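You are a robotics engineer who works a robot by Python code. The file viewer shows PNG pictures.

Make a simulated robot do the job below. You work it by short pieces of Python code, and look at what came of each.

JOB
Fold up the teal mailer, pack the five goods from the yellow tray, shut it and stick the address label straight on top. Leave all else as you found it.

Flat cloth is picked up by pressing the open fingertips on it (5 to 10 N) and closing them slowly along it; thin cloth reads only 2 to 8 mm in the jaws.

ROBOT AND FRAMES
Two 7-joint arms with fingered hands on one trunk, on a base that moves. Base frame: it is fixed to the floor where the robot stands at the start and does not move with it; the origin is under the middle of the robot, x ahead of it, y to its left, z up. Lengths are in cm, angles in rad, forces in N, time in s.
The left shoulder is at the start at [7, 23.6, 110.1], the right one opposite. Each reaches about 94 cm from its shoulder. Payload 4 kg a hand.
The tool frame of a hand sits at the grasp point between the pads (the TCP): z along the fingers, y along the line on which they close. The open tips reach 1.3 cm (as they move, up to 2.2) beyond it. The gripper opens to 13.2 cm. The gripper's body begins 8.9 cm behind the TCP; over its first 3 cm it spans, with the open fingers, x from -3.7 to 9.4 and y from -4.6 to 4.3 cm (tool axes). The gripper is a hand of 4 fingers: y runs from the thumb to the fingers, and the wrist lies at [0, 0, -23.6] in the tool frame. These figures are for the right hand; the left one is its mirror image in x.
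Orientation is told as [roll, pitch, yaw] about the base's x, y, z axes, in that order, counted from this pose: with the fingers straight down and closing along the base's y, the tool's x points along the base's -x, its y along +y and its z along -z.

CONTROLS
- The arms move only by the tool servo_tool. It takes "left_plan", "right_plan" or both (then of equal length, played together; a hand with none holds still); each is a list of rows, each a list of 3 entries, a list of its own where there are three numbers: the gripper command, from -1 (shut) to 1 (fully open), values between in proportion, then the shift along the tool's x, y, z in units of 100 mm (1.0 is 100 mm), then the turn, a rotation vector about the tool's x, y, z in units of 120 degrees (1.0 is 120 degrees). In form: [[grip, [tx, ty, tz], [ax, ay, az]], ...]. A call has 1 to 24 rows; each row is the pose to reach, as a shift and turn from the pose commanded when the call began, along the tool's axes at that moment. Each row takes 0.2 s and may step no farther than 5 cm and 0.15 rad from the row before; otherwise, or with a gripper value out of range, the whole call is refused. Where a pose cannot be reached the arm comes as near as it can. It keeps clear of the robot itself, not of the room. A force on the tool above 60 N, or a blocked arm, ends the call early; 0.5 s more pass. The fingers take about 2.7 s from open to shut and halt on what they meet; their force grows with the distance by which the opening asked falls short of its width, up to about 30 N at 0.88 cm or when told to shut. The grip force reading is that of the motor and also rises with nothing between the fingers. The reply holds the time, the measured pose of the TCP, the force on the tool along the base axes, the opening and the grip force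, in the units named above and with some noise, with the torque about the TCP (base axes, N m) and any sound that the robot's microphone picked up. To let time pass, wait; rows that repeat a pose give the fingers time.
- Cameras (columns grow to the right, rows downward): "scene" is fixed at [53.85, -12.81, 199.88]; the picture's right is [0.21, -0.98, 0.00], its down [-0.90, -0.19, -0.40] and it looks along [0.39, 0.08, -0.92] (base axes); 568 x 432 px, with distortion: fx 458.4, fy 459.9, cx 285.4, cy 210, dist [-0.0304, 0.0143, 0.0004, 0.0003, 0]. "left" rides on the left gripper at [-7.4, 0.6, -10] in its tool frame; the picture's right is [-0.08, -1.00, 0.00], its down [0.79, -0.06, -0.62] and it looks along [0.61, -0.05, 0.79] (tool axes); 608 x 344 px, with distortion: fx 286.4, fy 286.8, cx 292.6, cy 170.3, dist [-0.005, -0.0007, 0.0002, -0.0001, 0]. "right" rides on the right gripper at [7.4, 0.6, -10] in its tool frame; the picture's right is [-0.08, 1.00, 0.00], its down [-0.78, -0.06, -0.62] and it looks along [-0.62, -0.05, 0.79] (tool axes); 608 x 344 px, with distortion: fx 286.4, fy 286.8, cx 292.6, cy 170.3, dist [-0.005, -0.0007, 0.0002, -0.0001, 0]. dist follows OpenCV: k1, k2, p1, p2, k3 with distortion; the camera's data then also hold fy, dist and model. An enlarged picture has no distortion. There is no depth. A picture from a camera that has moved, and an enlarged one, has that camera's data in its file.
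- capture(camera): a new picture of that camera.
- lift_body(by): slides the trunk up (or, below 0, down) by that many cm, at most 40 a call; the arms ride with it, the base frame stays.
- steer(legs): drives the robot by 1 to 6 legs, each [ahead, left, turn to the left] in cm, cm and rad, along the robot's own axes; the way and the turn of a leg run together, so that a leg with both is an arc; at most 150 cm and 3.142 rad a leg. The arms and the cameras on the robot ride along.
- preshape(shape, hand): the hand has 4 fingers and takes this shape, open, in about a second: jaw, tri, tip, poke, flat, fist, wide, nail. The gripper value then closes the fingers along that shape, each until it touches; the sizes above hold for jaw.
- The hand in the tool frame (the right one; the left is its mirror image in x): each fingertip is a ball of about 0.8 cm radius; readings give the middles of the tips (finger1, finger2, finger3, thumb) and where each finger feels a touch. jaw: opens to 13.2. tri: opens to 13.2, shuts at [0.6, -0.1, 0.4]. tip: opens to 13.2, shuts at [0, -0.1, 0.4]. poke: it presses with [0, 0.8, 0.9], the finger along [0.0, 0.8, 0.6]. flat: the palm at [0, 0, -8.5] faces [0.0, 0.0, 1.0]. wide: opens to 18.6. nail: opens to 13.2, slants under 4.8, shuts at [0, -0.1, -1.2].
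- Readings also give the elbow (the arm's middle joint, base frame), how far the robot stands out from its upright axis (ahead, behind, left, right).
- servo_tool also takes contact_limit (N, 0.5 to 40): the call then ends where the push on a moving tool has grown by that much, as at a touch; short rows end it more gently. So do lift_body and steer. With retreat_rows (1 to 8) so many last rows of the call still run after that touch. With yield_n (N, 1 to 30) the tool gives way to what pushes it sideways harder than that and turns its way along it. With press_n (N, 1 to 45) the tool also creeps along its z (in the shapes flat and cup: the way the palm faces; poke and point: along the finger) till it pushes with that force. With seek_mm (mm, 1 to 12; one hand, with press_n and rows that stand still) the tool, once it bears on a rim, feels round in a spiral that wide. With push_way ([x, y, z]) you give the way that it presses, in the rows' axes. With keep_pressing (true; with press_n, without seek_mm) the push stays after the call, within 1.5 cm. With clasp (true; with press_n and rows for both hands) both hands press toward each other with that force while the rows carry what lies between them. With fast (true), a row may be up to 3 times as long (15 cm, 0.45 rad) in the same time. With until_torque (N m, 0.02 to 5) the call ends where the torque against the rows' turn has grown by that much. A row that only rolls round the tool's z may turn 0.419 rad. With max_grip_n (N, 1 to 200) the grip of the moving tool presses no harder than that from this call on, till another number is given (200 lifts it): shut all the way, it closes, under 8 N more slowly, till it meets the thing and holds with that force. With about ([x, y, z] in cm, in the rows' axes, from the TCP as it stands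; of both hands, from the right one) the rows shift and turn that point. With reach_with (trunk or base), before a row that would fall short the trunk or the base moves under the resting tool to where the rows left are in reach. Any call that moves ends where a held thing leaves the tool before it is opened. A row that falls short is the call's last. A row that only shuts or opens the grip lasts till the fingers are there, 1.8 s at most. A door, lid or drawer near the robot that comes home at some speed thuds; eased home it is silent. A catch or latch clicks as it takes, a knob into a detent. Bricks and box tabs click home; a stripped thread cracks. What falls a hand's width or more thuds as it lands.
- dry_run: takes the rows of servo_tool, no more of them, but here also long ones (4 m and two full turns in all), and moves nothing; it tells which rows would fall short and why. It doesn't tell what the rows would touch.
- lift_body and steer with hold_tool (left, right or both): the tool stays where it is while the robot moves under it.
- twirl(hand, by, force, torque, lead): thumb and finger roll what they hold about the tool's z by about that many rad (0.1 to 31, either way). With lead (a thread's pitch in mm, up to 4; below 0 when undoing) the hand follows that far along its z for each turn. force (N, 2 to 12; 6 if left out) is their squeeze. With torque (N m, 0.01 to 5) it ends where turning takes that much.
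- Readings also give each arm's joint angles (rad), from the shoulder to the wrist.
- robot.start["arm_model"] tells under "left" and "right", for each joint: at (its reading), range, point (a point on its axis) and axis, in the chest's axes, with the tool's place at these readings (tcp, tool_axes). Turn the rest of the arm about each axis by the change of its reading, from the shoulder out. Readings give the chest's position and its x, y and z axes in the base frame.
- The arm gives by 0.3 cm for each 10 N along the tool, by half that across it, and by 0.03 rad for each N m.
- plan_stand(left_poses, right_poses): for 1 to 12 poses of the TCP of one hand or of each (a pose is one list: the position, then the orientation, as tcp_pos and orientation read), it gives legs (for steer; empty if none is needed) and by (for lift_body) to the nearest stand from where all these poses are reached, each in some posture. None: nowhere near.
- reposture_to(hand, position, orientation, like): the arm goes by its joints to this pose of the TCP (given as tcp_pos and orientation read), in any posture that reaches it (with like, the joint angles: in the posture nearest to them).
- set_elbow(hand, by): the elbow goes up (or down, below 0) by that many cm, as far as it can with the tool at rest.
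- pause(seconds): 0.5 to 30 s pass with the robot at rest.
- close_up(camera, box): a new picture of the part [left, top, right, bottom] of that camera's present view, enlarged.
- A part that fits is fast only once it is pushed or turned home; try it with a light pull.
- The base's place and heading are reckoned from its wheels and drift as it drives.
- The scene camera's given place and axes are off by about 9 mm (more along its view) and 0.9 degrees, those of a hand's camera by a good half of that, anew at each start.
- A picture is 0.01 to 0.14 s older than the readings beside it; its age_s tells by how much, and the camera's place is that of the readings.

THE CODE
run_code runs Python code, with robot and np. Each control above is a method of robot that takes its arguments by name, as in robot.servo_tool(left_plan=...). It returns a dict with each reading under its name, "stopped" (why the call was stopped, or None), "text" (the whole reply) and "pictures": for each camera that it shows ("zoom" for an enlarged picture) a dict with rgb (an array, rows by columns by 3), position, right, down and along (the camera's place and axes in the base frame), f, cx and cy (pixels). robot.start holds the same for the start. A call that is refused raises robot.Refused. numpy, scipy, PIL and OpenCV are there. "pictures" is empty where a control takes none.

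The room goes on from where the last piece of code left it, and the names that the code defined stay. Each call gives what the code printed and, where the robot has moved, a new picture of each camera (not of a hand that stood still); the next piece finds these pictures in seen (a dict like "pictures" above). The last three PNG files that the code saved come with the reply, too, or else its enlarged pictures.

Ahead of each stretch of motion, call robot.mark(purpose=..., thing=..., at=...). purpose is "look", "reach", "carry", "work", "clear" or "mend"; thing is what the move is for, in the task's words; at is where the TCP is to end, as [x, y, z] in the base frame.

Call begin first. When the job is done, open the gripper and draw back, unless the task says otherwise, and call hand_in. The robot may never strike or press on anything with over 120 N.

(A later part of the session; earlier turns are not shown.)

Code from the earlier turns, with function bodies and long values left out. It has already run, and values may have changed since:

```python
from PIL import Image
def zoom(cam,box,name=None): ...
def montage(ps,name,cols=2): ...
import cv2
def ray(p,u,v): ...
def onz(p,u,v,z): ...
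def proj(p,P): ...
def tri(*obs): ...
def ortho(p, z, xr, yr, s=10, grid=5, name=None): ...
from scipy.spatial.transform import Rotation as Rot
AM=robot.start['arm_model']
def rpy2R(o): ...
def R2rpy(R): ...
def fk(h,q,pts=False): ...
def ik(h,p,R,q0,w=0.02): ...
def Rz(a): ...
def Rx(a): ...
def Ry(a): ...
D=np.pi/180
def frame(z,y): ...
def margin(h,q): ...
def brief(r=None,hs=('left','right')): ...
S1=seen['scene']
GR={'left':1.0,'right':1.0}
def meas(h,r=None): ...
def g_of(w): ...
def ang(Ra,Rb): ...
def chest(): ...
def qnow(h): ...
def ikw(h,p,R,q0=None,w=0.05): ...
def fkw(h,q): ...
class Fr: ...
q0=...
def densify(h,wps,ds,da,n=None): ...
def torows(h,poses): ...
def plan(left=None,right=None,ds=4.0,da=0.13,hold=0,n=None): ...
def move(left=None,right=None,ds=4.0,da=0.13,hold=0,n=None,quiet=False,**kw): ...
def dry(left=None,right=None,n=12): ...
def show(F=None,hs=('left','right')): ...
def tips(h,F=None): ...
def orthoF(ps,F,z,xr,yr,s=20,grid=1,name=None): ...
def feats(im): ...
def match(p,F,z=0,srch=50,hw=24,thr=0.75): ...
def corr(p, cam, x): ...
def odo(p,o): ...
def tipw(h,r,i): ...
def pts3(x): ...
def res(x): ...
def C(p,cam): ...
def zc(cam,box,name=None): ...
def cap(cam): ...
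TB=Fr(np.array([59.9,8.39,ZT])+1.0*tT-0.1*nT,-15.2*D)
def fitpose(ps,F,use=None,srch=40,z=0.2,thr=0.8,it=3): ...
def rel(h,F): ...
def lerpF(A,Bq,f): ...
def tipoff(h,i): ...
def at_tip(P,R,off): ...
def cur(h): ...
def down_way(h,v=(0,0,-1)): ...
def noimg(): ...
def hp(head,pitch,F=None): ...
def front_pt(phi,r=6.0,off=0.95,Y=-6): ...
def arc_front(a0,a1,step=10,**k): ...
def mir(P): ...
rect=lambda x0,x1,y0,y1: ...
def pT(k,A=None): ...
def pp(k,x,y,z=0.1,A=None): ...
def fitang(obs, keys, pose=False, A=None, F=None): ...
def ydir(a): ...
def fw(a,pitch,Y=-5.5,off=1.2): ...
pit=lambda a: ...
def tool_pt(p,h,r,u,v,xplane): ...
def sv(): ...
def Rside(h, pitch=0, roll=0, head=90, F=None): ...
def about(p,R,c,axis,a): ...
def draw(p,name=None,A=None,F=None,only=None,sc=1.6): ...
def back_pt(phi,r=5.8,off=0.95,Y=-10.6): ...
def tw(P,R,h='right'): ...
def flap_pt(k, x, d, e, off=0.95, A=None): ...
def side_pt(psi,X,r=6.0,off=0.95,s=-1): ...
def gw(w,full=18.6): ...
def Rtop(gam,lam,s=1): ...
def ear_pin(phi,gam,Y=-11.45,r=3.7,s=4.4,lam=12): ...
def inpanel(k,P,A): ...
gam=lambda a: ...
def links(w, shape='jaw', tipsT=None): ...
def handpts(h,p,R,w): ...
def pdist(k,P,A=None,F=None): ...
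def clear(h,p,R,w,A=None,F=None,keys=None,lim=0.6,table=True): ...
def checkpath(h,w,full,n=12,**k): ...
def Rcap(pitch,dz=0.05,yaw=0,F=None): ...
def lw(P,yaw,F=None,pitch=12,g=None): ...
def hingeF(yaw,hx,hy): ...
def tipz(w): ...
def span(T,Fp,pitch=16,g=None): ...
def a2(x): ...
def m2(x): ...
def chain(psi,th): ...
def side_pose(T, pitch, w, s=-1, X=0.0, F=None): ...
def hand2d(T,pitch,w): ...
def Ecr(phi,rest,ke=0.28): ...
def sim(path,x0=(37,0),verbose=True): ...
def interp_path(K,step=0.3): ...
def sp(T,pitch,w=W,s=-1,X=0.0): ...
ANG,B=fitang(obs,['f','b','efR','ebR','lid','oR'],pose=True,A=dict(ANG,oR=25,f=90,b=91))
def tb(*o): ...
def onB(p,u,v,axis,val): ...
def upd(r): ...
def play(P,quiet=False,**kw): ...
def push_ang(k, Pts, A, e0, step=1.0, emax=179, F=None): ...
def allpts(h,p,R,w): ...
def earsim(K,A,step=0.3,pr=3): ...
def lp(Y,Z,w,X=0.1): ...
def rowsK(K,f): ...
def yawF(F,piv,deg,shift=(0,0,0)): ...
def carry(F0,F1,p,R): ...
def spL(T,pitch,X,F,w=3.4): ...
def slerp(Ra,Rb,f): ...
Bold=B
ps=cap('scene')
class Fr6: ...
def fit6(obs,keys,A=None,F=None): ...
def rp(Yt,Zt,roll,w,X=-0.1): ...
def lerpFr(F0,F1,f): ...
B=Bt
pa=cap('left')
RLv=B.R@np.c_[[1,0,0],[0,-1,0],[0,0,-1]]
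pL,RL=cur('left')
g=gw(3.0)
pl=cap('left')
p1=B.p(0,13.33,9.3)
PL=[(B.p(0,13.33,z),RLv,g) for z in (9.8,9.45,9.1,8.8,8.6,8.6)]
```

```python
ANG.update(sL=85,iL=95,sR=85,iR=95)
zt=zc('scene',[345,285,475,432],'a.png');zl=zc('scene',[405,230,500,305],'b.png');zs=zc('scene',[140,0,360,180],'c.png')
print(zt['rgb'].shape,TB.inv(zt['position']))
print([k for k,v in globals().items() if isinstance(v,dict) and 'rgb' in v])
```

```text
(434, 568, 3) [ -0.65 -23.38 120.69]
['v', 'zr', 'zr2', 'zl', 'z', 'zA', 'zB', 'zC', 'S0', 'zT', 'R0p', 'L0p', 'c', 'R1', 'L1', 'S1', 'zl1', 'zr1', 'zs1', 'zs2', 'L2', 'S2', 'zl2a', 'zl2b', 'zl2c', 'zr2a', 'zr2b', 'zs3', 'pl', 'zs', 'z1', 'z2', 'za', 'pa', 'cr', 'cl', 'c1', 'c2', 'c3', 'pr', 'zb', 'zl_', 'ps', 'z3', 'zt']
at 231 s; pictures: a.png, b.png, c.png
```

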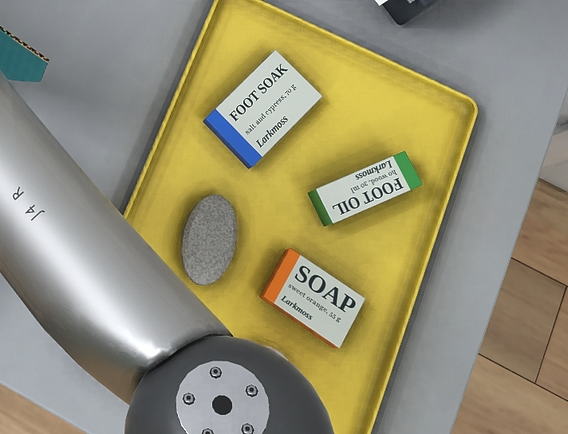

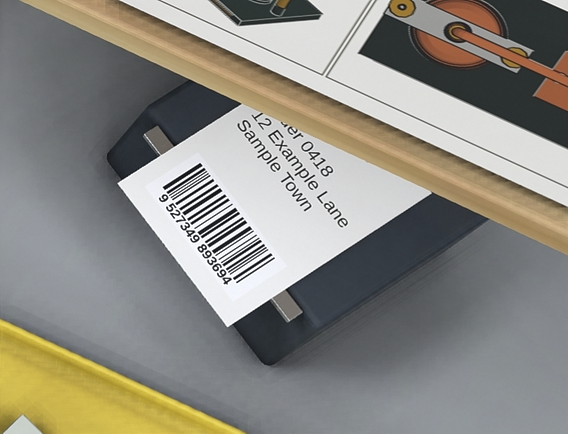

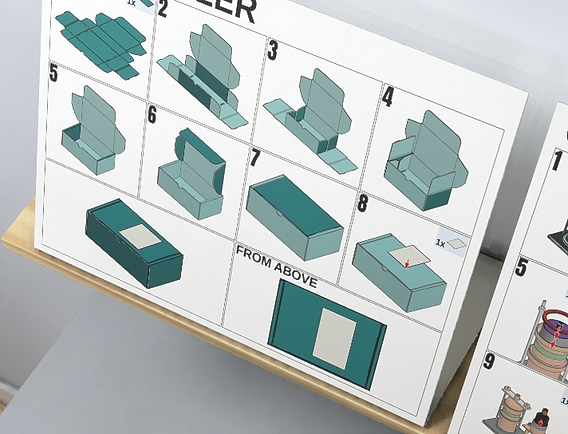

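```python
zg=zc('scene',[375,295,465,410]);Image.fromarray(cv2.resize(zg['rgb'],None,fx=2.2,fy=2.2,interpolation=cv2.INTER_CUBIC)).save('a.png')
im=orthoF([S1,zt],TB,3.0,(0,44),(-58,-28),s=22,grid=2,name='b.png')
orthoF([Bold and ps],TB,3.0,(0,44),(-58,-28),s=22,grid=2,name='c.png');
```

```text
at 231 s; pictures: a.png, b.png, c.png
```

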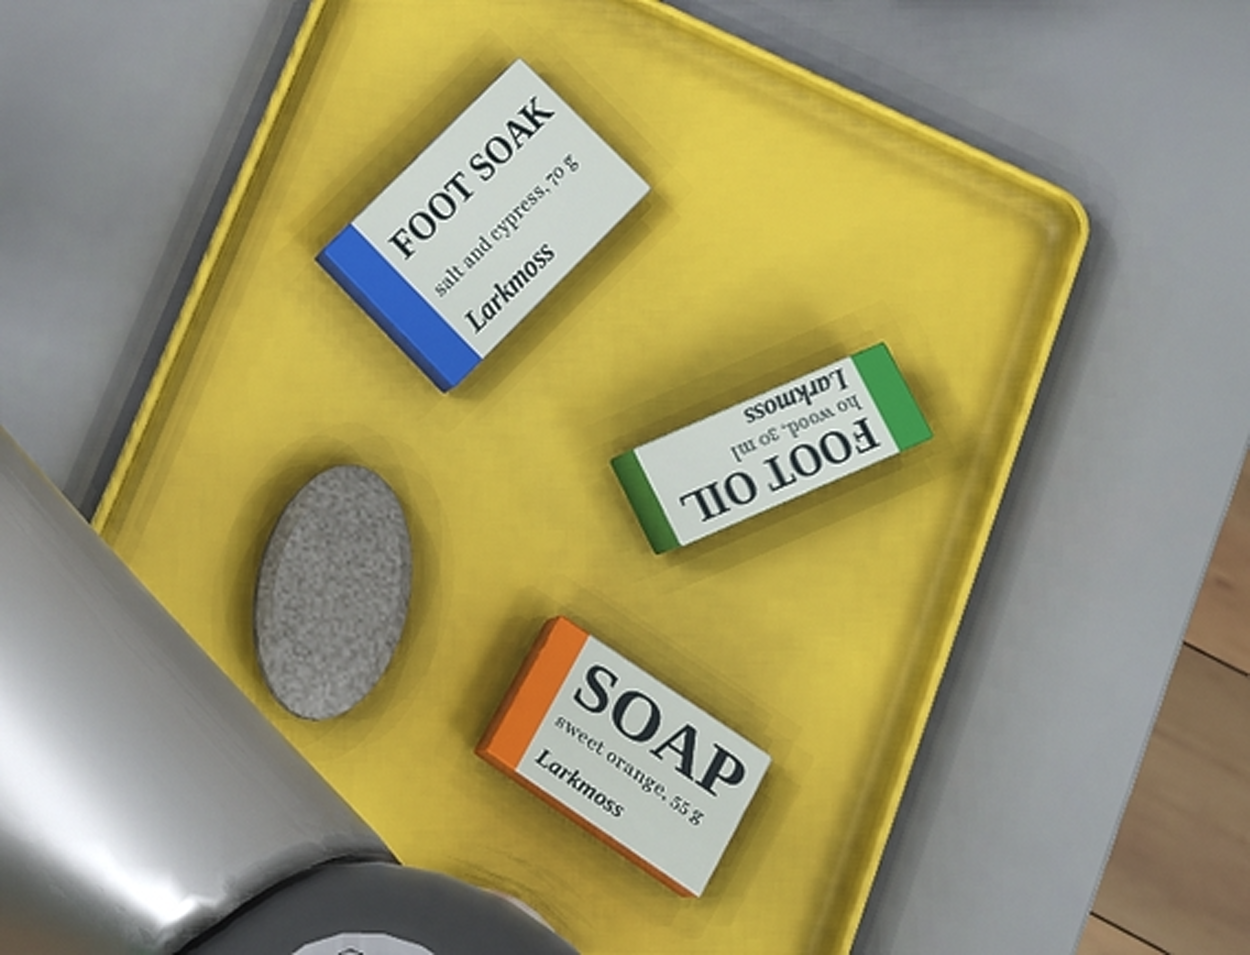

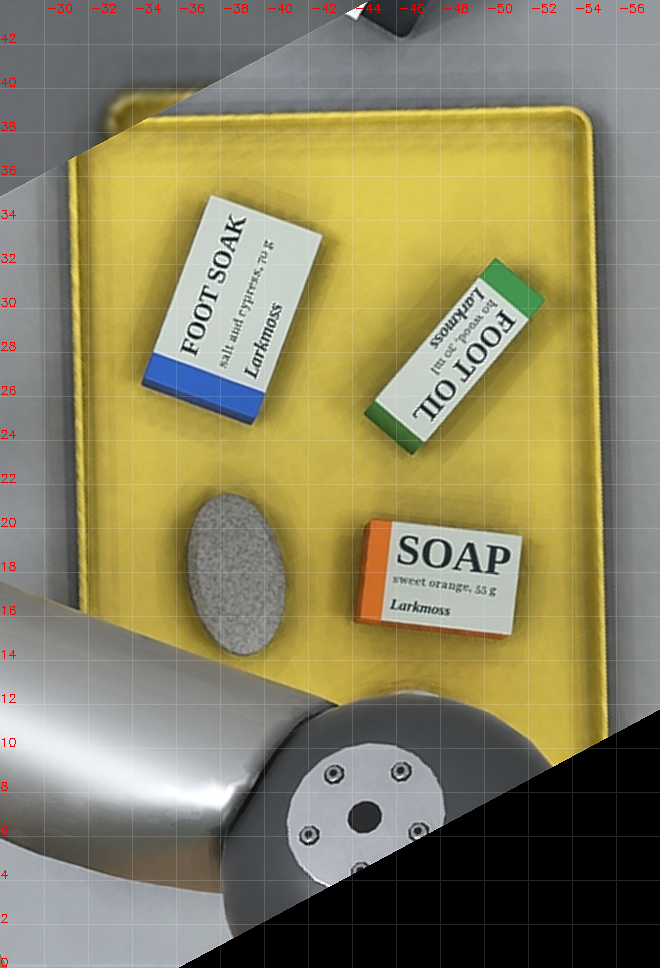

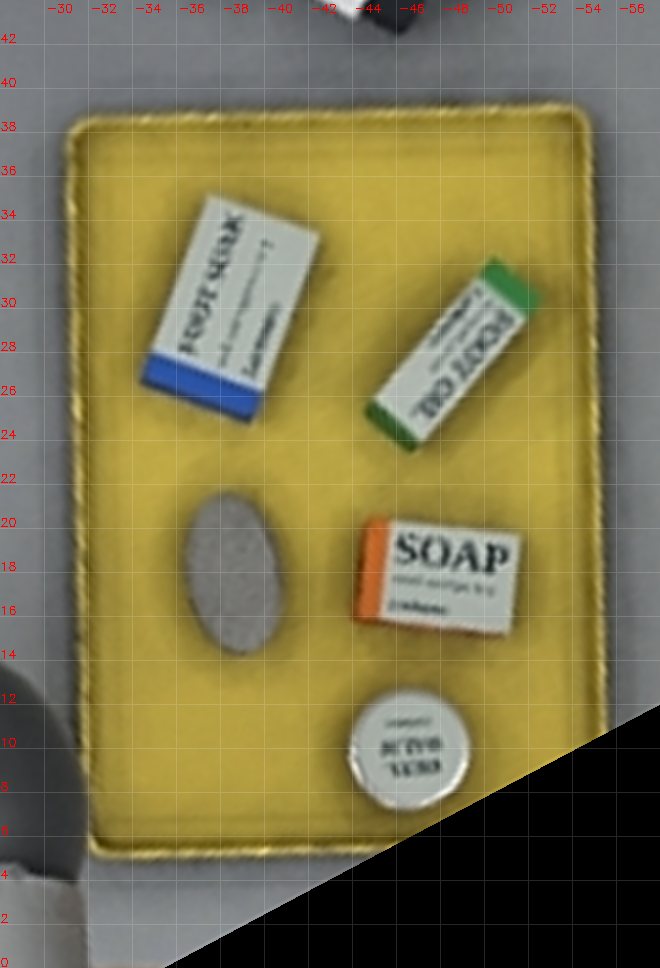

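```python
print(np.array(AM['right']['range']).round(2).tolist());print(np.array(AM['left']['range']).round(2).tolist())
def Rv_(yaw,h='right',F=None):
    F=F or TB;R=np.c_[[-1,0,0],[0,1,0],[0,0,-1]] if h=='right' else np.c_[[1,0,0],[0,-1,0],[0,0,-1]]
    return F.R@Rot.from_rotvec([0,0,yaw*D]).as_matrix()@R
def flap_pose(s,e,lid,d=11.3,w=4.3,pit=60,A=None,F=None,back=0):
    # hand in the plane of dust flap (s=+1 left), TCP at (d,w); lid = fold of lid crease
    F=F or B;A=dict(A or ANG);k='dL' if s>0 else 'dR';A[k]=e;A['lid']=lid;Rk,t=pT(k,A)
    z=np.array([-np.sin(pit*D),-s*np.cos(pit*D),0]);y=np.array([0,0,1.0]);Rl=frame(z,y)
    return F.p(Rk@(np.array([15.5+d,s*(10.72+w),0.1])-back*z)+t),F.R@Rk@Rl
print(B.R.T@flap_pose(1,90,0)[1],B.R.T@flap_pose(-1,90,0)[1])
seqs={'goods':('right',[(TB.p(30,-38.4,1.7),Rv_(-20)),(B.p(1.5,4.2,1.6),Rv_(0)),(TB.p(18,-48,1.8),Rv_(-94)),(TB.p(18,-48,1.8),Rv_(-4)),(TB.p(28,-48.6,2.2),Rv_(-42)),(B.p(0,-4,12),Rv_(0))]),
'soap+':('right',[(TB.p(18,-48,1.8),Rv_(40)),(TB.p(18,-48,1.8),Rv_(86))]),
'flapR':('right',[flap_pose(-1,e,l) for e,l in [(90,0),(45,0),(0,0),(45,0),(92,0),(92,25),(92,50)]]),
'flapL':('left',[flap_pose(1,e,l) for e,l in [(90,0),(45,0),(0,0),(45,0),(92,0),(92,25),(92,50)]])}
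for dz in (0,10,18):
    print('trunk -',dz)
    for k,(h,S) in seqs.items():
        q=qnow(h);o=[]
        for p,R in S:
            q,e1,e2=ikw(h,p+[0,0,dz],R,q);o.append('%.2f%s'%(margin(h,q),'!' if e1>0.1 or e2>0.01 else ''))
        print('  ',k,o,q.round(2))
orthoF(zl,TB,8.0,(38,58),(-54,-34),s=35,grid=2,name='a.png');
```

```text
[[-1.15, 2.97], [-0.4, 2.57], [-2.57, 2.57], [0.03, 2.51], [-1.47, 1.47], [-2.01, 2.01], [-3.0, 3.0]]
[[-1.15, 2.97], [-0.4, 2.57], [-2.57, 2.57], [0.03, 2.51], [-1.47, 1.47], [-2.01, 2.01], [-3.0, 3.0]]
[[ 0.9  -0.    0.44]
 [-0.   -1.   -0.  ]
 [ 0.44  0.   -0.9 ]] [[-0.9  -0.    0.44]
 [-0.    1.    0.  ]
 [-0.44  0.   -0.9 ]]
trunk - 0
   goods ['0.00', '0.32', '0.44', '0.21', '0.00', '0.37'] [ 1.65  0.21 -2.06  1.63 -1.09  0.06  1.42]
   soap+ ['0.15', '0.00'] [ 1.61  0.71 -2.57  1.2  -0.64  0.33 -0.85]
   flapR ['0.25', '0.57', '0.39', '0.48', '0.25', '0.00', '0.00'] [ 1.16  0.34 -2.26  2.01 -0.88 -2.01  1.56]
   flapL ['0.29', '0.52', '0.32', '0.42', '0.29', '0.00', '0.00'] [ 1.15  0.34 -2.25  2.   -0.91 -2.01  1.57]
trunk - 10
   goods ['0.30', '0.32', '0.29', '0.27', '0.26', '0.27'] [ 1.84  0.25 -1.98  1.74 -1.19  0.21  1.48]
   soap+ ['0.23', '0.05'] [ 1.85  0.82 -2.51  1.38 -0.87  0.31 -0.92]
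   flapR ['0.11', '0.48', '0.52', '0.50', '0.19', '0.00', '0.00!'] [ 2.   -0.4  -2.57  2.34 -1.47 -0.86  3.  ]
   flapL ['0.16', '0.51', '0.46', '0.50', '0.24', '0.00', '0.00!'] [ 2.   -0.4  -2.57  2.34 -1.47 -0.87  3.  ]
trunk - 18
   goods ['0.24', '0.19', '0.11', '0.27', '0.23', '0.14'] [ 1.95  0.28 -1.86  1.75 -1.32  0.33  1.46]
   soap+ ['0.25', '0.22'] [ 1.95  0.91 -2.34  1.44 -1.14  0.29 -1.  ]
   flapR ['0.03', '0.34', '0.40', '0.41', '0.12', '0.00', '0.00!'] [ 2.25 -0.4  -2.43  2.49 -1.47 -0.74  3.  ]
   flapL ['0.07', '0.38', '0.46', '0.46', '0.17', '0.00', '0.00!'] [ 2.25 -0.4  -2.43  2.49 -1.47 -0.75  3.  ]
at 231 s; pictures: a.png
```

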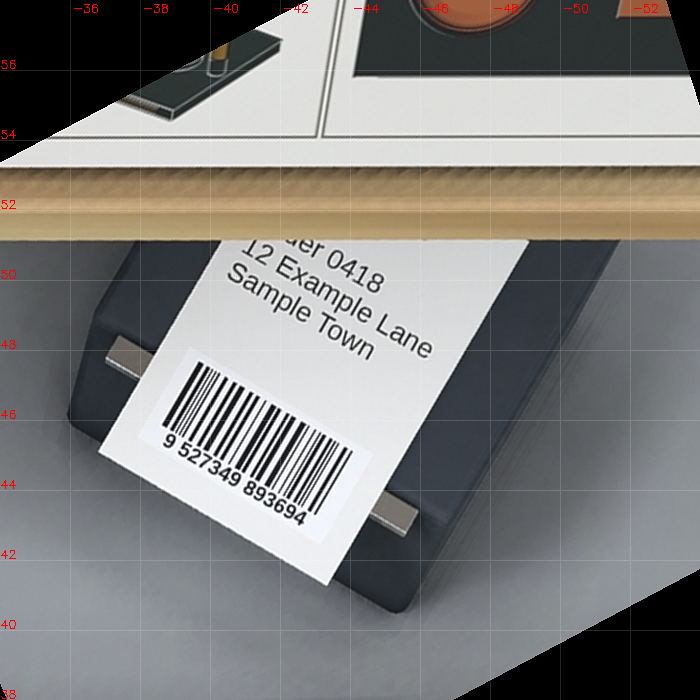

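```python
def flap_pose(s,e,lid,d=11.0,w=4.0,pit=80,tilt=20,A=None,F=None,back=0):
    F=F or B;A=dict(A or ANG);k='dL' if s>0 else 'dR';A[k]=e;A['lid']=lid;Rk,t=pT(k,A)
    z=np.array([-np.sin(pit*D),-s*np.cos(pit*D),0]);y=np.array([0,0,1.0]);Rl=frame(z,y)@Rot.from_rotvec([-tilt*D,0,0]).as_matrix()
    return F.p(Rk@(np.array([15.5+d,s*(10.72+w),0.1])-back*z)+t),F.R@Rk@Rl
print((B.R.T@flap_pose(1,90,0)[1]).round(2))
Rlab=lambda pit,roll=0: TB.R@frame(hp(-30.5,pit),(0,0,1))
seqs={'goods':('right',[(TB.p(30,-38.4,1.7),Rv_(-20)),(B.p(1.5,4.2,1.6),Rv_(0)),(TB.p(18,-48,1.8),Rv_(-94)),(TB.p(18,-48,1.8),Rv_(-4)),(TB.p(28,-48.6,2.2),Rv_(-42)),(B.p(0,-4,12),Rv_(0))]),
'flapR':('right',[flap_pose(-1,e,l) for e,l in [(90,0),(45,0),(0,0),(45,0),(92,0),(92,25),(92,48)]]),
'flapL':('left',[flap_pose(1,e,l) for e,l in [(90,0),(45,0),(0,0),(45,0),(92,0),(92,25),(92,48)]]),
'tuckR':('right',[(B.p(-7,-2,24),B.R@frame(hp(0,60),(0,0,1))),(B.p(-7,-2,24),B.R@frame(hp(0,45),(0,0,1))),(B.p(-10,-2,16),B.R@frame(hp(0,30),(0,0,1))),(B.p(-9,-2,9),B.R@frame(hp(0,30),(0,0,1)))]),
'label':('right',[(TB.p(44,-40.5,8),Rlab(p_)) for p_ in (45,30,15,0)])}
for dz in (0,6,12):
    print('trunk -',dz)
    for k,(h,S) in seqs.items():
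        q=qnow(h);o=[]
        for p,R in S:
            q,e1,e2=ikw(h,p+[0,0,dz],R,q);o.append('%.2f%s'%(margin(h,q),'!' if e1>0.1 or e2>0.01 else ''))
        print('  ',k,o,q.round(2))
for e,l in [(0,0),(30,0),(60,0),(92,0),(92,48)]:
    print(e,l,clear('left',*flap_pose(1,e,l),0.3,dict(ANG,dL=e,dR=e,lid=l),keys=['lid','tuck','oL','sL','f','b'],lim=1.2))
```

```text
[[ 0.99 -0.04  0.1 ]
 [-0.   -0.94 -0.34]
 [ 0.1   0.34 -0.93]]
trunk - 0
   goods ['0.00', '0.32', '0.44', '0.21', '0.00', '0.37'] [ 1.65  0.21 -2.06  1.63 -1.09  0.06  1.42]
   flapR ['0.47', '0.46', '0.00', '0.39', '0.55', '0.31', '0.28'] [ 1.12  0.86 -2.28  2.21  0.84 -0.87 -0.34]
   flapL ['0.51', '0.45', '0.00', '0.40', '0.56', '0.31', '0.29'] [ 1.12  0.86 -2.28  2.21  0.83 -0.86 -0.33]
   tuckR ['0.00!', '0.00!', '0.00', '0.10'] [ 0.85  0.31 -1.88  1.99 -0.98 -1.91  2.84]
   label ['0.67', '0.80', '0.55', '0.14!'] [ 0.93  0.09 -2.43  0.18  0.   -0.91  2.63]
trunk - 6
   goods ['0.24', '0.28', '0.29', '0.43', '0.25', '0.29'] [ 1.75  0.24 -1.99  1.7  -1.18  0.13  1.45]
   flapR ['0.37', '0.35', '0.00', '0.40', '0.52', '0.22', '0.15'] [ 1.21  0.95 -2.22  2.37  0.71 -0.96 -0.3 ]
   flapL ['0.42', '0.42', '0.00', '0.41', '0.51', '0.23', '0.15'] [ 1.22  0.95 -2.22  2.36  0.68 -0.95 -0.29]
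   tuckR ['0.00!', '0.00!', '0.00', '0.10'] [ 1.21  0.25 -2.24  2.2  -0.06 -1.91  2.27]
   label ['0.79', '0.80', '0.49', '0.24'] [ 1.16  0.33 -2.33  0.74  0.22 -1.15  2.32]
trunk - 12
   goods ['0.32', '0.27', '0.23', '0.34', '0.32', '0.20'] [ 1.84  0.27 -1.91  1.74 -1.27  0.21  1.46]
   flapR ['0.28', '0.25', '0.00', '0.34', '0.41', '0.17', '0.02'] [ 1.36  1.05 -2.11  2.5   0.31 -1.05 -0.01]
   flapL ['0.32', '0.32', '0.00', '0.31', '0.39', '0.17', '0.02'] [ 1.34  1.05 -2.08  2.49  0.28 -1.05  0.  ]
   tuckR ['0.00!', '0.00!', '0.00!', '0.03'] [ 1.18  0.34 -2.06  2.34 -0.09 -1.98  2.11]
   label ['0.64', '0.71', '0.47', '0.18'] [ 1.37  0.42 -2.39  1.03  0.08 -1.24  2.41]
0 0 ['f3[0]-lid 1.1']
30 0 ['f3[0]-lid 1.1']
60 0 ['f3[0]-lid 1.1']
92 0 ['f3[0]-lid 0.8', 'f3[6]-tuck 1.1']
92 48 ['f3[0]-lid 0.8', 'f3[6]-tuck 1.1']
at 231 s; pictures: none, as the robot has not moved
```

```python
for h,s in (('left',1),('right',-1)):
  for pit,t0 in [(80,20),(80,0),(70,0),(70,10),(65,0)]:
    q=qnow(h);o=[]
    for e,l,t in [(90,0,20),(45,0,(t0+20)/2),(0,0,t0),(45,0,(t0+20)/2),(92,0,20),(92,25,20),(92,48,20)]:
        p,R=flap_pose(s,e,l,pit=pit,tilt=t);q,e1,e2=ikw(h,p+[0,0,6],R,q);o.append('%.2f%s'%(margin(h,q),'!' if e1>0.1 or e2>0.01 else ''))
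        if e==0: q0=q.round(2)
    print(h,pit,t0,o,q0,q.round(2))
```

```text
left 80 20 ['0.42', '0.42', '0.00', '0.41', '0.51', '0.23', '0.15'] [ 1.88  0.08 -2.57  0.98 -1.04  1.21 -0.73] [ 1.22  0.95 -2.22  2.36  0.68 -0.95 -0.29]
left 80 0 ['0.42', '0.36', '0.36', '0.39', '0.42', '0.23', '0.15'] [ 1.95  0.43 -2.2   1.48 -1.01  0.53 -0.49] [ 1.12  0.98 -2.1   2.36  0.64 -0.95 -0.32]
left 70 0 ['0.50', '0.49', '0.41', '0.54', '0.49', '0.16', '0.20'] [ 1.91  0.56 -2.16  1.51 -0.91  0.56 -0.52] [ 0.82  0.92 -1.98  2.31  1.06 -0.77 -0.82]
left 70 10 ['0.50', '0.51', '0.23', '0.44', '0.52', '0.16', '0.21'] [ 1.93  0.4  -2.34  1.31 -0.86  0.88 -0.57] [ 0.88  0.91 -2.06  2.31  1.1  -0.78 -0.8 ]
left 65 0 ['0.47', '0.56', '0.42', '0.55', '0.46', '0.14', '0.25'] [ 1.88  0.62 -2.15  1.52 -0.85  0.59 -0.54] [ 0.77  0.88 -2.    2.27  1.19 -0.67 -0.93]
right 80 20 ['0.37', '0.35', '0.00', '0.40', '0.52', '0.22', '0.15'] [ 1.89  0.09 -2.57  1.   -1.02  1.2  -0.71] [ 1.21  0.95 -2.22  2.37  0.71 -0.96 -0.3 ]
right 80 0 ['0.37', '0.31', '0.39', '0.33', '0.38', '0.23', '0.15'] [ 1.91  0.46 -2.13  1.48 -1.08  0.49 -0.52] [ 1.06  1.   -2.04  2.37  0.63 -0.95 -0.35]
right 70 0 ['0.46', '0.44', '0.48', '0.48', '0.47', '0.16', '0.20'] [ 1.87  0.59 -2.09  1.5  -0.98  0.53 -0.55] [ 0.79  0.93 -1.95  2.31  1.06 -0.77 -0.83]
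right 70 10 ['0.46', '0.46', '0.29', '0.51', '0.52', '0.16', '0.20'] [ 1.9   0.42 -2.27  1.3  -0.94  0.85 -0.61] [ 0.83  0.92 -2.    2.31  1.09 -0.77 -0.82]
right 65 0 ['0.47', '0.52', '0.49', '0.56', '0.46', '0.14', '0.24'] [ 1.85  0.64 -2.07  1.51 -0.92  0.56 -0.57] [ 0.76  0.88 -1.99  2.27  1.19 -0.66 -0.93]
at 231 s; pictures: none, as the robot has not moved
```

```python
ANG.update(b=86.5,f=88,lid=-1.6)
pw,Rw=flap_pose(1,0,0,pit=70,tilt=0,back=6);pw=pw+[0,0,6.5]
RL=cur('left')[1]
WL=[(B.p(0,13.6,12.5),RL,gw(3)),(B.p(2,16,22),slerp(RL,Rw,0.5),gw(3)),(pw,Rw,gw(3))]
RR=cur('right')[1]
WR=[(B.p(-0.1,-11.45,4.3),RR,gw(2.6)),(B.p(-0.1,-11.5,7),RR,gw(3.4)),(B.p(0,-12.5,11.5),RR,gw(4.2)),(TB.p(15,-26,16),Rv_(-8),gw(6.5)),(TB.p(23,-38,17),Rv_(-20),gw(8.2))]
checkpath('left',WL,18.6,n=8,lim=1.0)
PL=plan(left=WL,n=15)['left']
pR=cur('right')[0]
PR=[(pR,RR,gw(2.0)),(pR+[0,0,0.3],RR,gw(3.2))]
K=[(B.p(-0.1,-11.45,4.3),RR,gw(3.2))]+WR[1:]
def through(K,ns):
    out=[]
    for a,b,n in zip(K,K[1:],ns):
        for f in np.linspace(0,1,n+1)[1:]: out.append((a[0]+f*(b[0]-a[0]),slerp(a[1],b[1],f),a[2]+f*(b[2]-a[2])))
    return out
PR+=through(K,[1,2,5,5])
for p,R,g in PR: print(B.inv(p).round(1),clear('right',p,R,(g+1)*9.3,lim=0.8))
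print(robot.dry_run(left_plan=torows('left',PL),right_plan=torows('right',PR))['text'])
```

```text
[ 0.22 13.86 13.53] []
[ 0.76 14.51 16.1 ] []
[ 1.3  15.16 18.66] []
[ 1.84 15.81 21.23] []
[ 3.36 16.15 23.71] []
[ 5.3  16.35 26.14] []
[ 7.23 16.56 28.58] []
[ 9.17 16.77 31.01] []
[ -0.2 -11.5   3.9] ['thumb[0]-oR 0.7', 'f1[0]-iR 0.4', 'f2[0]-iR 0.5', 'f3[0]-iR 0.5']
[ -0.2 -11.5   4.2] []
[ -0.1 -11.5   7. ] []
[ -0.1 -12.    9.2] []
[ -0.  -12.5  11.5] []
[  0.6 -14.6  12.4] []
[  1.2 -16.7  13.3] []
[  1.8 -18.8  14.2] []
[  2.4 -20.9  15.1] []
[  3. -23.  16.] []
[  4.6 -25.4  16.2] []
[  6.2 -27.8  16.4] []
[  7.8 -30.2  16.6] []
[  9.4 -32.6  16.8] []
[ 11. -35.  17.] []
every row is in reach
left fingertips at the last pose, as now bent (base frame): [[82.5, 19.9, 109.9], [82.1, 17.8, 110.7], [81.6, 15.7, 111.4], [86.6, 16.6, 110.5]]
right fingertips at the last pose, as now bent (base frame): [[70.8, -31.4, 96.6], [72.7, -32.7, 96.6], [74.6, -34.0, 96.7], [71.5, -34.4, 96.8]]
at 231 s; pictures: scene
```

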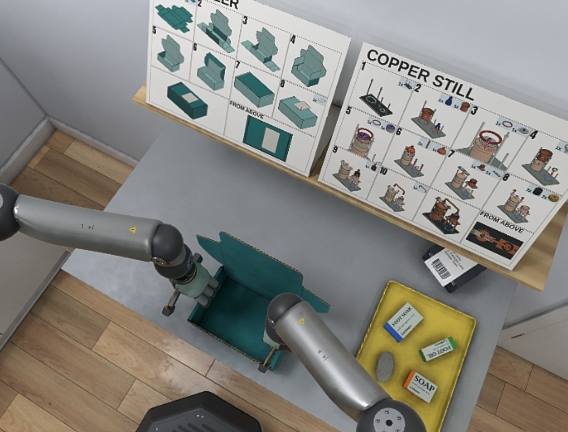

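```python
robot.mark(purpose='reach',thing='foot soak box',at=[float(x) for x in PR[-1][0]])
r=play({'left':PL,'right':PR})
g1=cap('right')
r=upd(robot.lift_body(by=-6.5));show(TB)
g2=cap('right');zt=zc('scene',[160,215,340,380]);draw(zt,'a.png',sc=2)
Image.fromarray(cv2.resize(g1['rgb'],None,fx=2,fy=2,interpolation=cv2.INTER_CUBIC)).save('b.png')
Image.fromarray(cv2.resize(g2['rgb'],None,fx=2,fy=2,interpolation=cv2.INTER_CUBIC)).save('c.png')
```

```text
t=236.3 stopped=None
  left p [21.17 14.06 24.47] z [-0.06 -0.34 -0.94] y [-1.   -0.01  0.06] F [ 0.03 -0.1  -0.7 ] w 3.12 gf 0.1 wide q [ 1.98  0.64 -2.06  1.53 -1.08  0.6  -0.59]
  right p [ 22.82 -38.12  10.72] z [ 0.01 -0.   -1.  ] y [0.35 0.94 0.  ] F [0.87 0.24 0.1 ] w 8.13 gf 0.0 wide q [ 1.68  0.75 -1.99  1.33 -1.25  0.15  0.95]
at 236 s; pictures: scene, right, left, a.png, b.png, c.png
```

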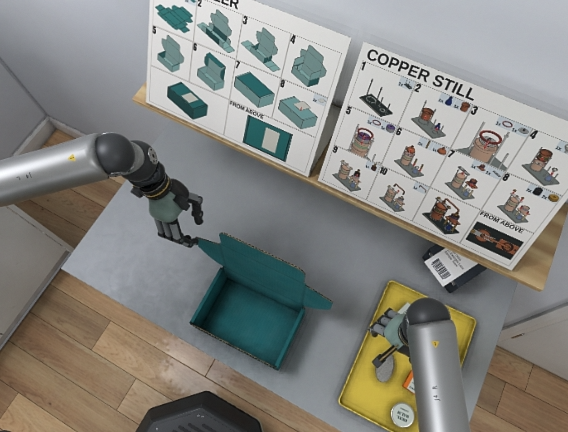

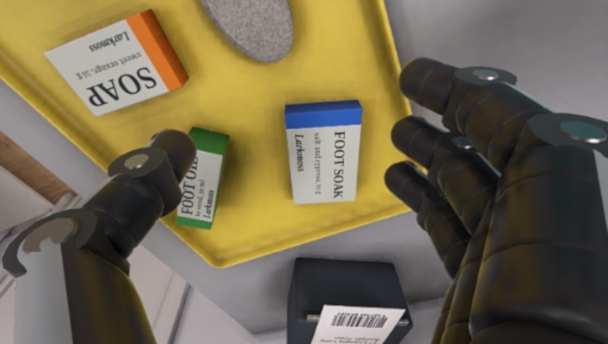

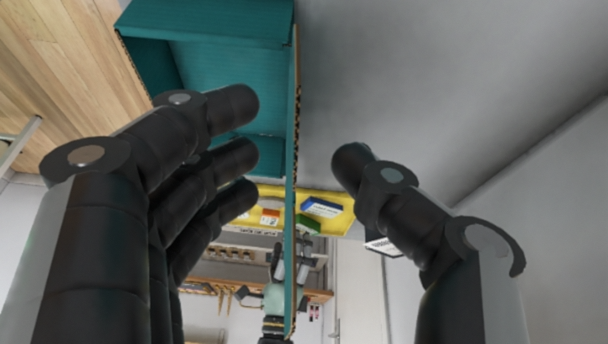

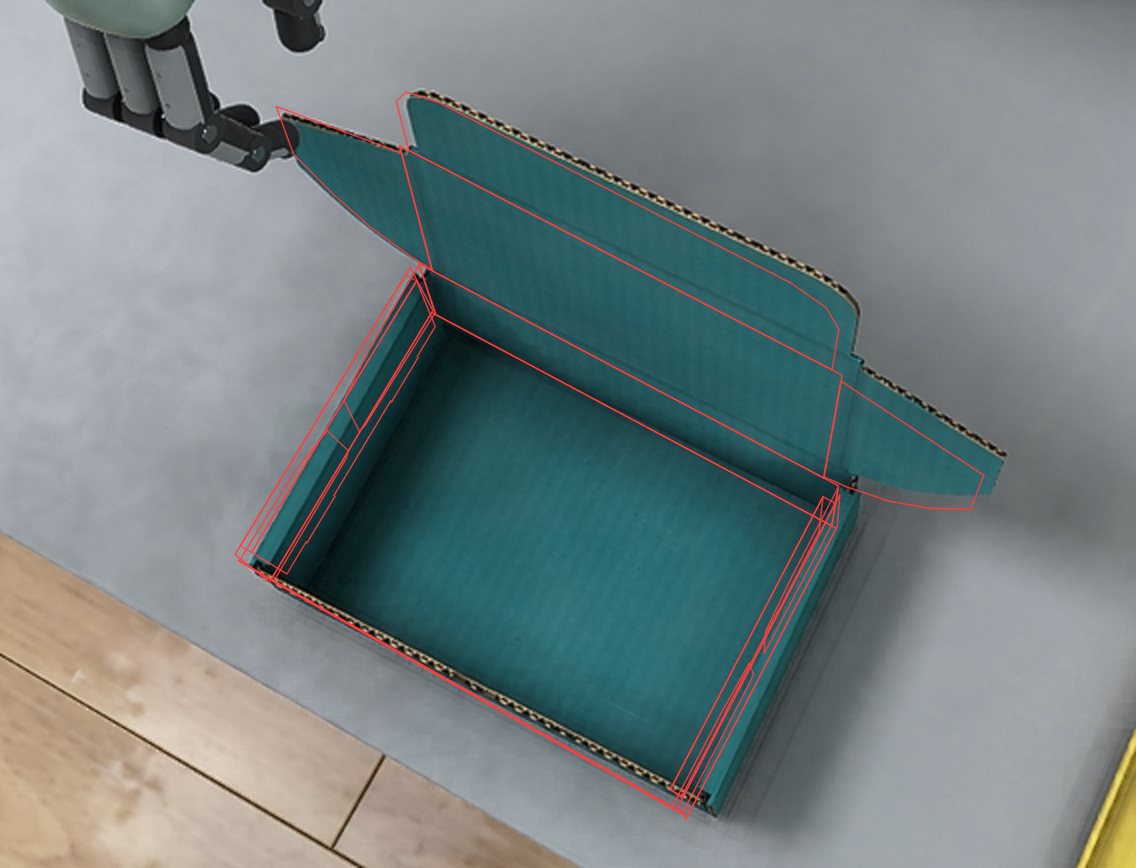

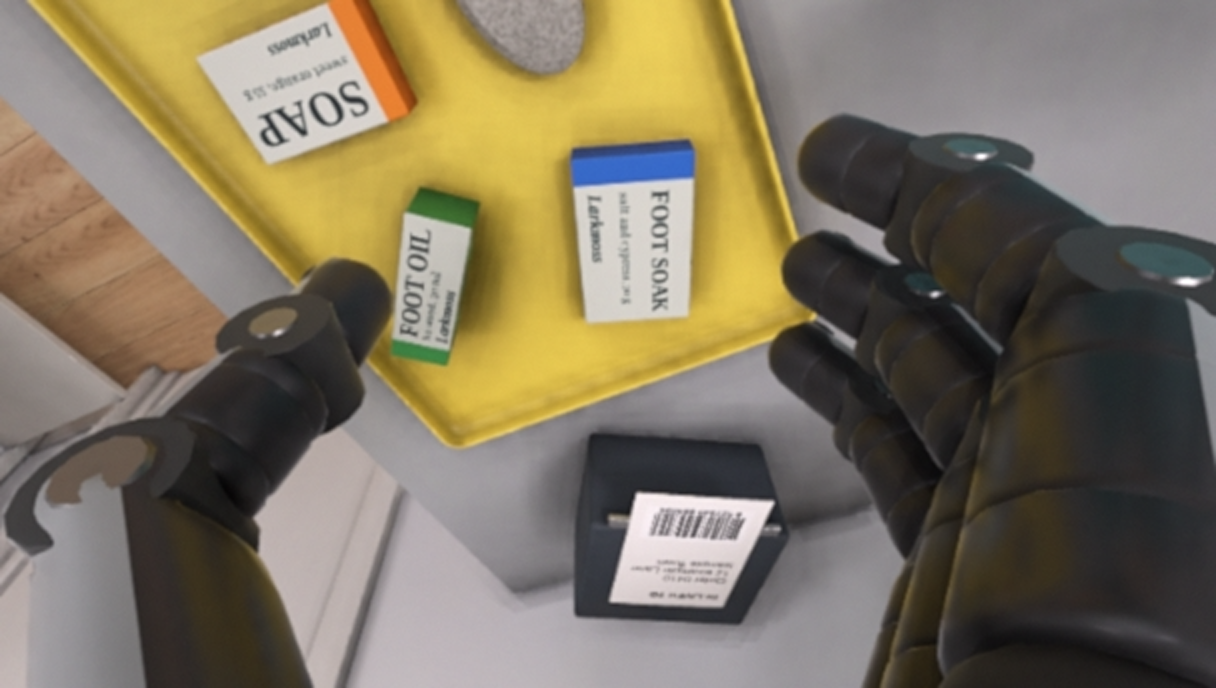

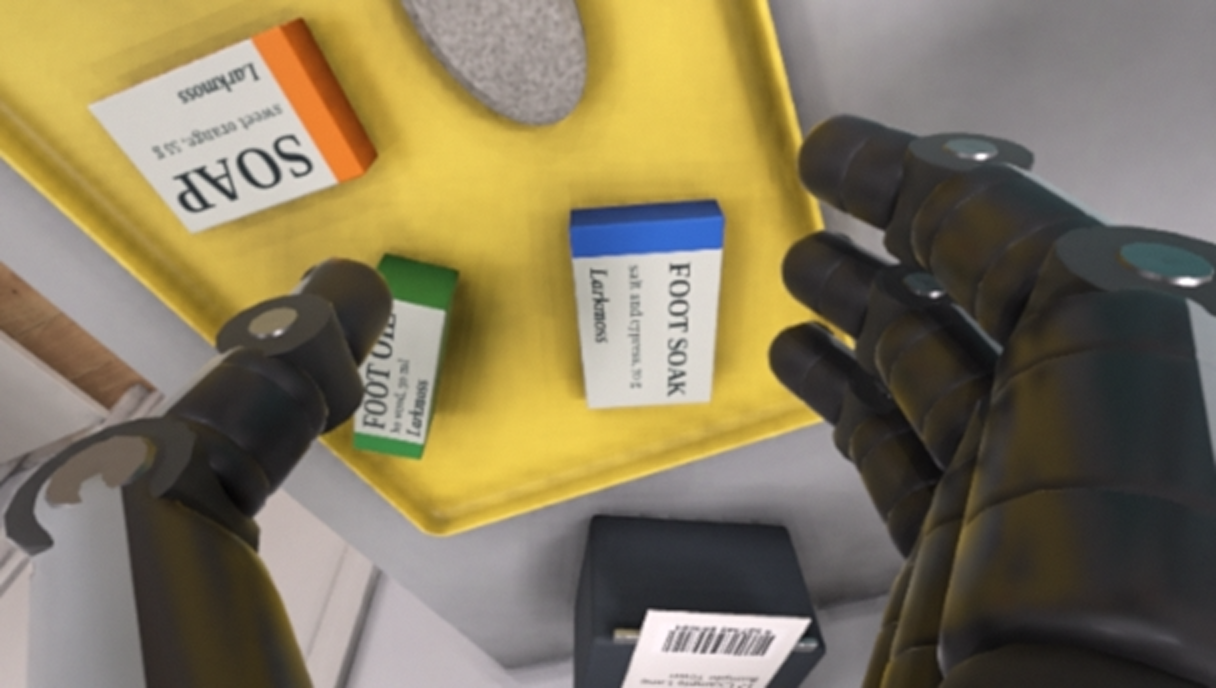

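```python
def T3(*o): X,e=tri(*o);return TB.inv(X).round(2),np.round(e,2)
a=lambda u,v:(g1,u/2-.25,v/2-.25);b=lambda u,v:(g2,u/2-.25,v/2-.25);c=lambda u,v:(zg,u/2.2-.27,v/2.2-.27)
for nm,o in [('soak farL',(a(689,317),b(711,402),c(521,58))),('soak farR',(a(587,322),b(588,408),c(650,187))),('soak nbL',(a(690,140),b(717,201),c(316,259))),('soak nbR',(a(573,149),b(570,209),c(446,392))),
 ('soap tRf',(a(199,57),b(89,106),c(701,884))),('soap tRb',(a(269,164),b(193,233),c(771,757))),('soap bLb',(a(416,102),b(376,158),c(551,622))),('soap bLf',(b(302,18),c(475,749))),
 ('oil fL',(a(446,365),b(421,459),c(884,342))),('oil fR',(a(391,355),b(355,448),c(933,436))),('oil nbL',(a(479,203),b(459,270),c(612,460))),('oil nbR',(a(420,187),b(385,254),c(658,553))),
 ('pum far',(a(552,73),b(545,126),c(350,464))),
 ('lab nL',(a(775,500),b(811,619),(zl,117,182))),('lab nR',(a(636,492),b(648,610),(zl,229,327))),('tray far R',(a(455,444),b(435,532),c(1080,205)))]: print(nm,*T3(*o))
obs=[(zt,'dL',27.4,17.6,141.5,57),(zt,'dR',27.4,-17.6,502.5,228),(zt,'lid',29.8,10.72,203,74.5),(zt,'lid',29.8,-10.72,431.5,182),(zt,'f',-15.42,-11.5,356,401),(zt,'f',-15.42,11.5,126.5,284),(zt,'b',15.5,-11.5,427,239),(zt,'b',15.5,11.5,211,135)]
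A2,B4=fitang(obs,['f','b','lid'],pose=True);draw(zt,'a.png',A2,B4,sc=2);pl=cap('left');draw(pl,'b.png',A2,B4,sc=2)
zd=zc('right',[270,235,430,344],'c.png')
```

```text
soak farL [ 35.41 -37.65   2.06] [0.12 0.06 0.13]
soak farR [ 33.61 -42.77   1.86] [0.15 0.09 0.07]
soak nbL [ 26.92 -34.61   0.92] [0.1  0.01 0.1 ]
soak nbR [ 25.37 -39.8   -0.06] [0.14 0.04 0.11]
soap tRf [ 15.34 -51.2    2.26] [0.22 0.12 0.28]
soap tRb [ 19.75 -51.93   1.97] [0.14 0.08 0.06]
soap bLb [ 20.54 -45.17   0.21] [0.16 0.09 0.07]
soap bLf [ 16.08 -44.5    0.54] [0.07 0.07]
oil fL [ 32.18 -50.48   3.18] [0.15 0.11 0.05]
oil fR [ 30.28 -52.68   3.26] [0.13 0.1  0.04]
oil nbL [ 25.86 -45.12  -0.  ] [0.08 0.05 0.03]
oil nbR [ 23.93 -47.32   0.12] [0.14 0.09 0.05]
pum far [ 20.37 -37.61   7.86] [0.32 0.26 0.46]
lab nL [ 45.3  -36.75   7.44] [0.2  0.12 0.12]
lab nR [ 41.5  -43.43   7.35] [0.16 0.13 0.1 ]
tray far R [ 39.38 -54.87   1.4 ] [0.19 0.16 0.1 ]
{'f': np.float64(87.8), 'b': np.float64(88.7), 'lid': np.float64(-5.4)} res cm [-0.06 -0.03  0.   -0.14  0.27  0.23 -0.13 -0.01 -0.43 -0.18  0.29  0.14 -0.03 -0.04  0.1   0.1 ] (array([12.51, -3.82,  0.  ]), np.float64(2.2994174358695627))
at 236 s; pictures: a.png, b.png, c.png
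```

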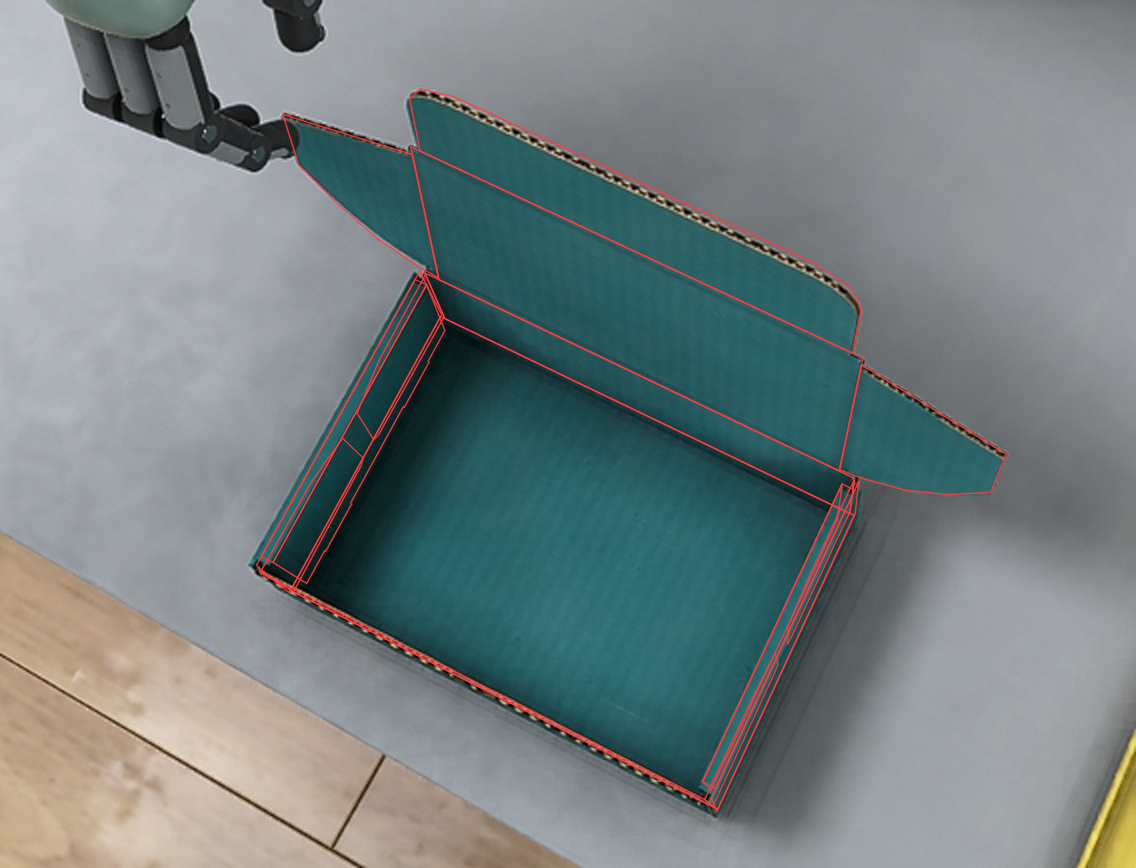

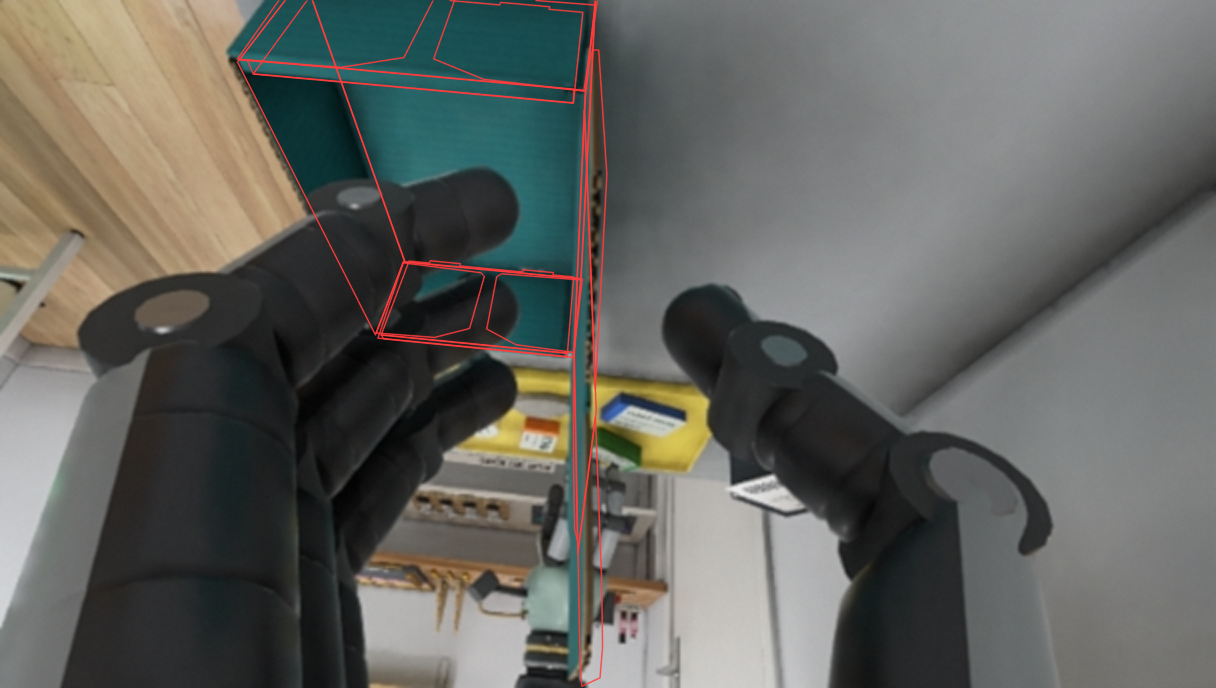

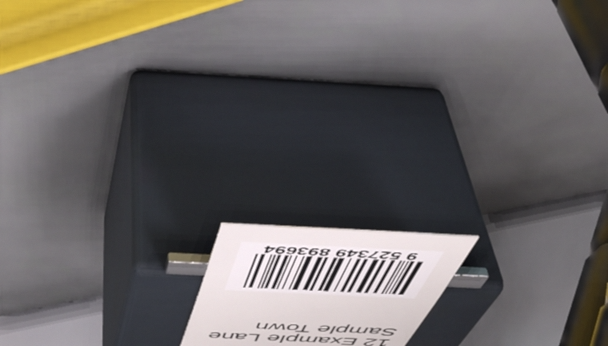

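```python
B=B4;ANG.update(A2)
from scipy.interpolate import PchipInterpolator
def flow(h,wps,ds=4.2,da=0.14,n=None,ease=0.55,dg=0.14):
    p0,R0=cur(h);K=[(p0,R0,GR[h])]+[(np.array(w[0],float),w[1],w[2]) for w in wps]
    c=[max(np.linalg.norm(b[0]-a[0])/ds,ang(a[1],b[1])/da,1e-3) for a,b in zip(K,K[1:])];Cc=np.r_[0,np.cumsum(c)]
    P=PchipInterpolator(Cc,np.array([k[0] for k in K]))
    def make(n):
        u=np.linspace(0,1,n+1);m=min(0.5,2.5/n);v=np.minimum(1,(1-ease)+ease*np.minimum(u[1:]-.5/n,1-u[1:]+.5/n)/m);S=np.cumsum(v)/v.sum()*Cc[-1];out=[]
        for s in S:
            i=int(np.clip(np.searchsorted(Cc,s-1e-9)-1,0,len(c)-1));f=min(1,(s-Cc[i])/c[i]);a,b=K[i],K[i+1]
            out.append((P(min(s,Cc[-1])),slerp(a[1],b[1],f),a[2]+f*(b[2]-a[2])))
        return out
    if n: return make(n)
    n=max(2,int(np.ceil(Cc[-1])))
    while True:
        o=make(n);q=[K[0]]+o
        if all(np.linalg.norm(a[0]-b[0])<min(4.8,ds*1.1) and ang(a[1],b[1])<min(0.147,da*1.05) for a,b in zip(q,q[1:])): return o
        n+=1
def mk(purpose,thing,p): robot.mark(purpose=purpose,thing=thing,at=[float(x) for x in p])
def grip(h,force=12,rows=2):
    r=upd(robot.servo_tool(**{h+'_plan':[[-1,[0,0,0],[0,0,0]]]*rows},max_grip_n=force));GR[h]=-1;return r
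c=(30.33,-38.7);Rg=Rv_(-19.8)
P=flow('right',[(TB.p(29.6,-38.65,6.5),Rg,gw(7.3)),(TB.p(*c,4.0),Rg,gw(7.2)),(TB.p(*c,1.9),Rg,gw(7.2))],ds=3)
mk('reach','foot soak box',P[-1][0]);r=play({'right':P});show(TB,['right']);print(tips('right',TB))
ga=cap('right');Image.fromarray(ga['rgb']).save('a.png')
r=grip('right');show(TB,['right'])
```

```text
t=238.6 stopped=None
  right p [ 30.38 -38.65   1.86] z [-0. -0. -1.] y [ 0.34  0.94 -0.  ] F [-0.6   0.67  0.7 ] w 7.14 gf 0.1 wide q [ 1.45  0.37 -2.11  0.57 -1.12  0.4   0.68]
     right_touch [[2.38, 4.6, 1.39], None, None, None]
[[ 29.67 -33.76   1.39]
 [ 31.94 -34.49   1.36]
 [ 33.98 -35.42   1.36]
 [ 28.8  -42.85   1.62]]
t=240.3 stopped=None
  right p [ 30.38 -38.64   1.88] z [ 0. -0. -1.] y [0.34 0.94 0.  ] F [-0.06  0.61  1.6 ] w 5.01 gf 11.8 wide q [ 1.45  0.37 -2.11  0.58 -1.12  0.4   0.68]
     right_touch [[2.27, 2.87, 0.61], [-0.09, 2.73, 0.57], [-2.31, 2.84, 0.66], [0.0, -2.78, 0.43]]
at 240 s; pictures: scene, right, a.png
```

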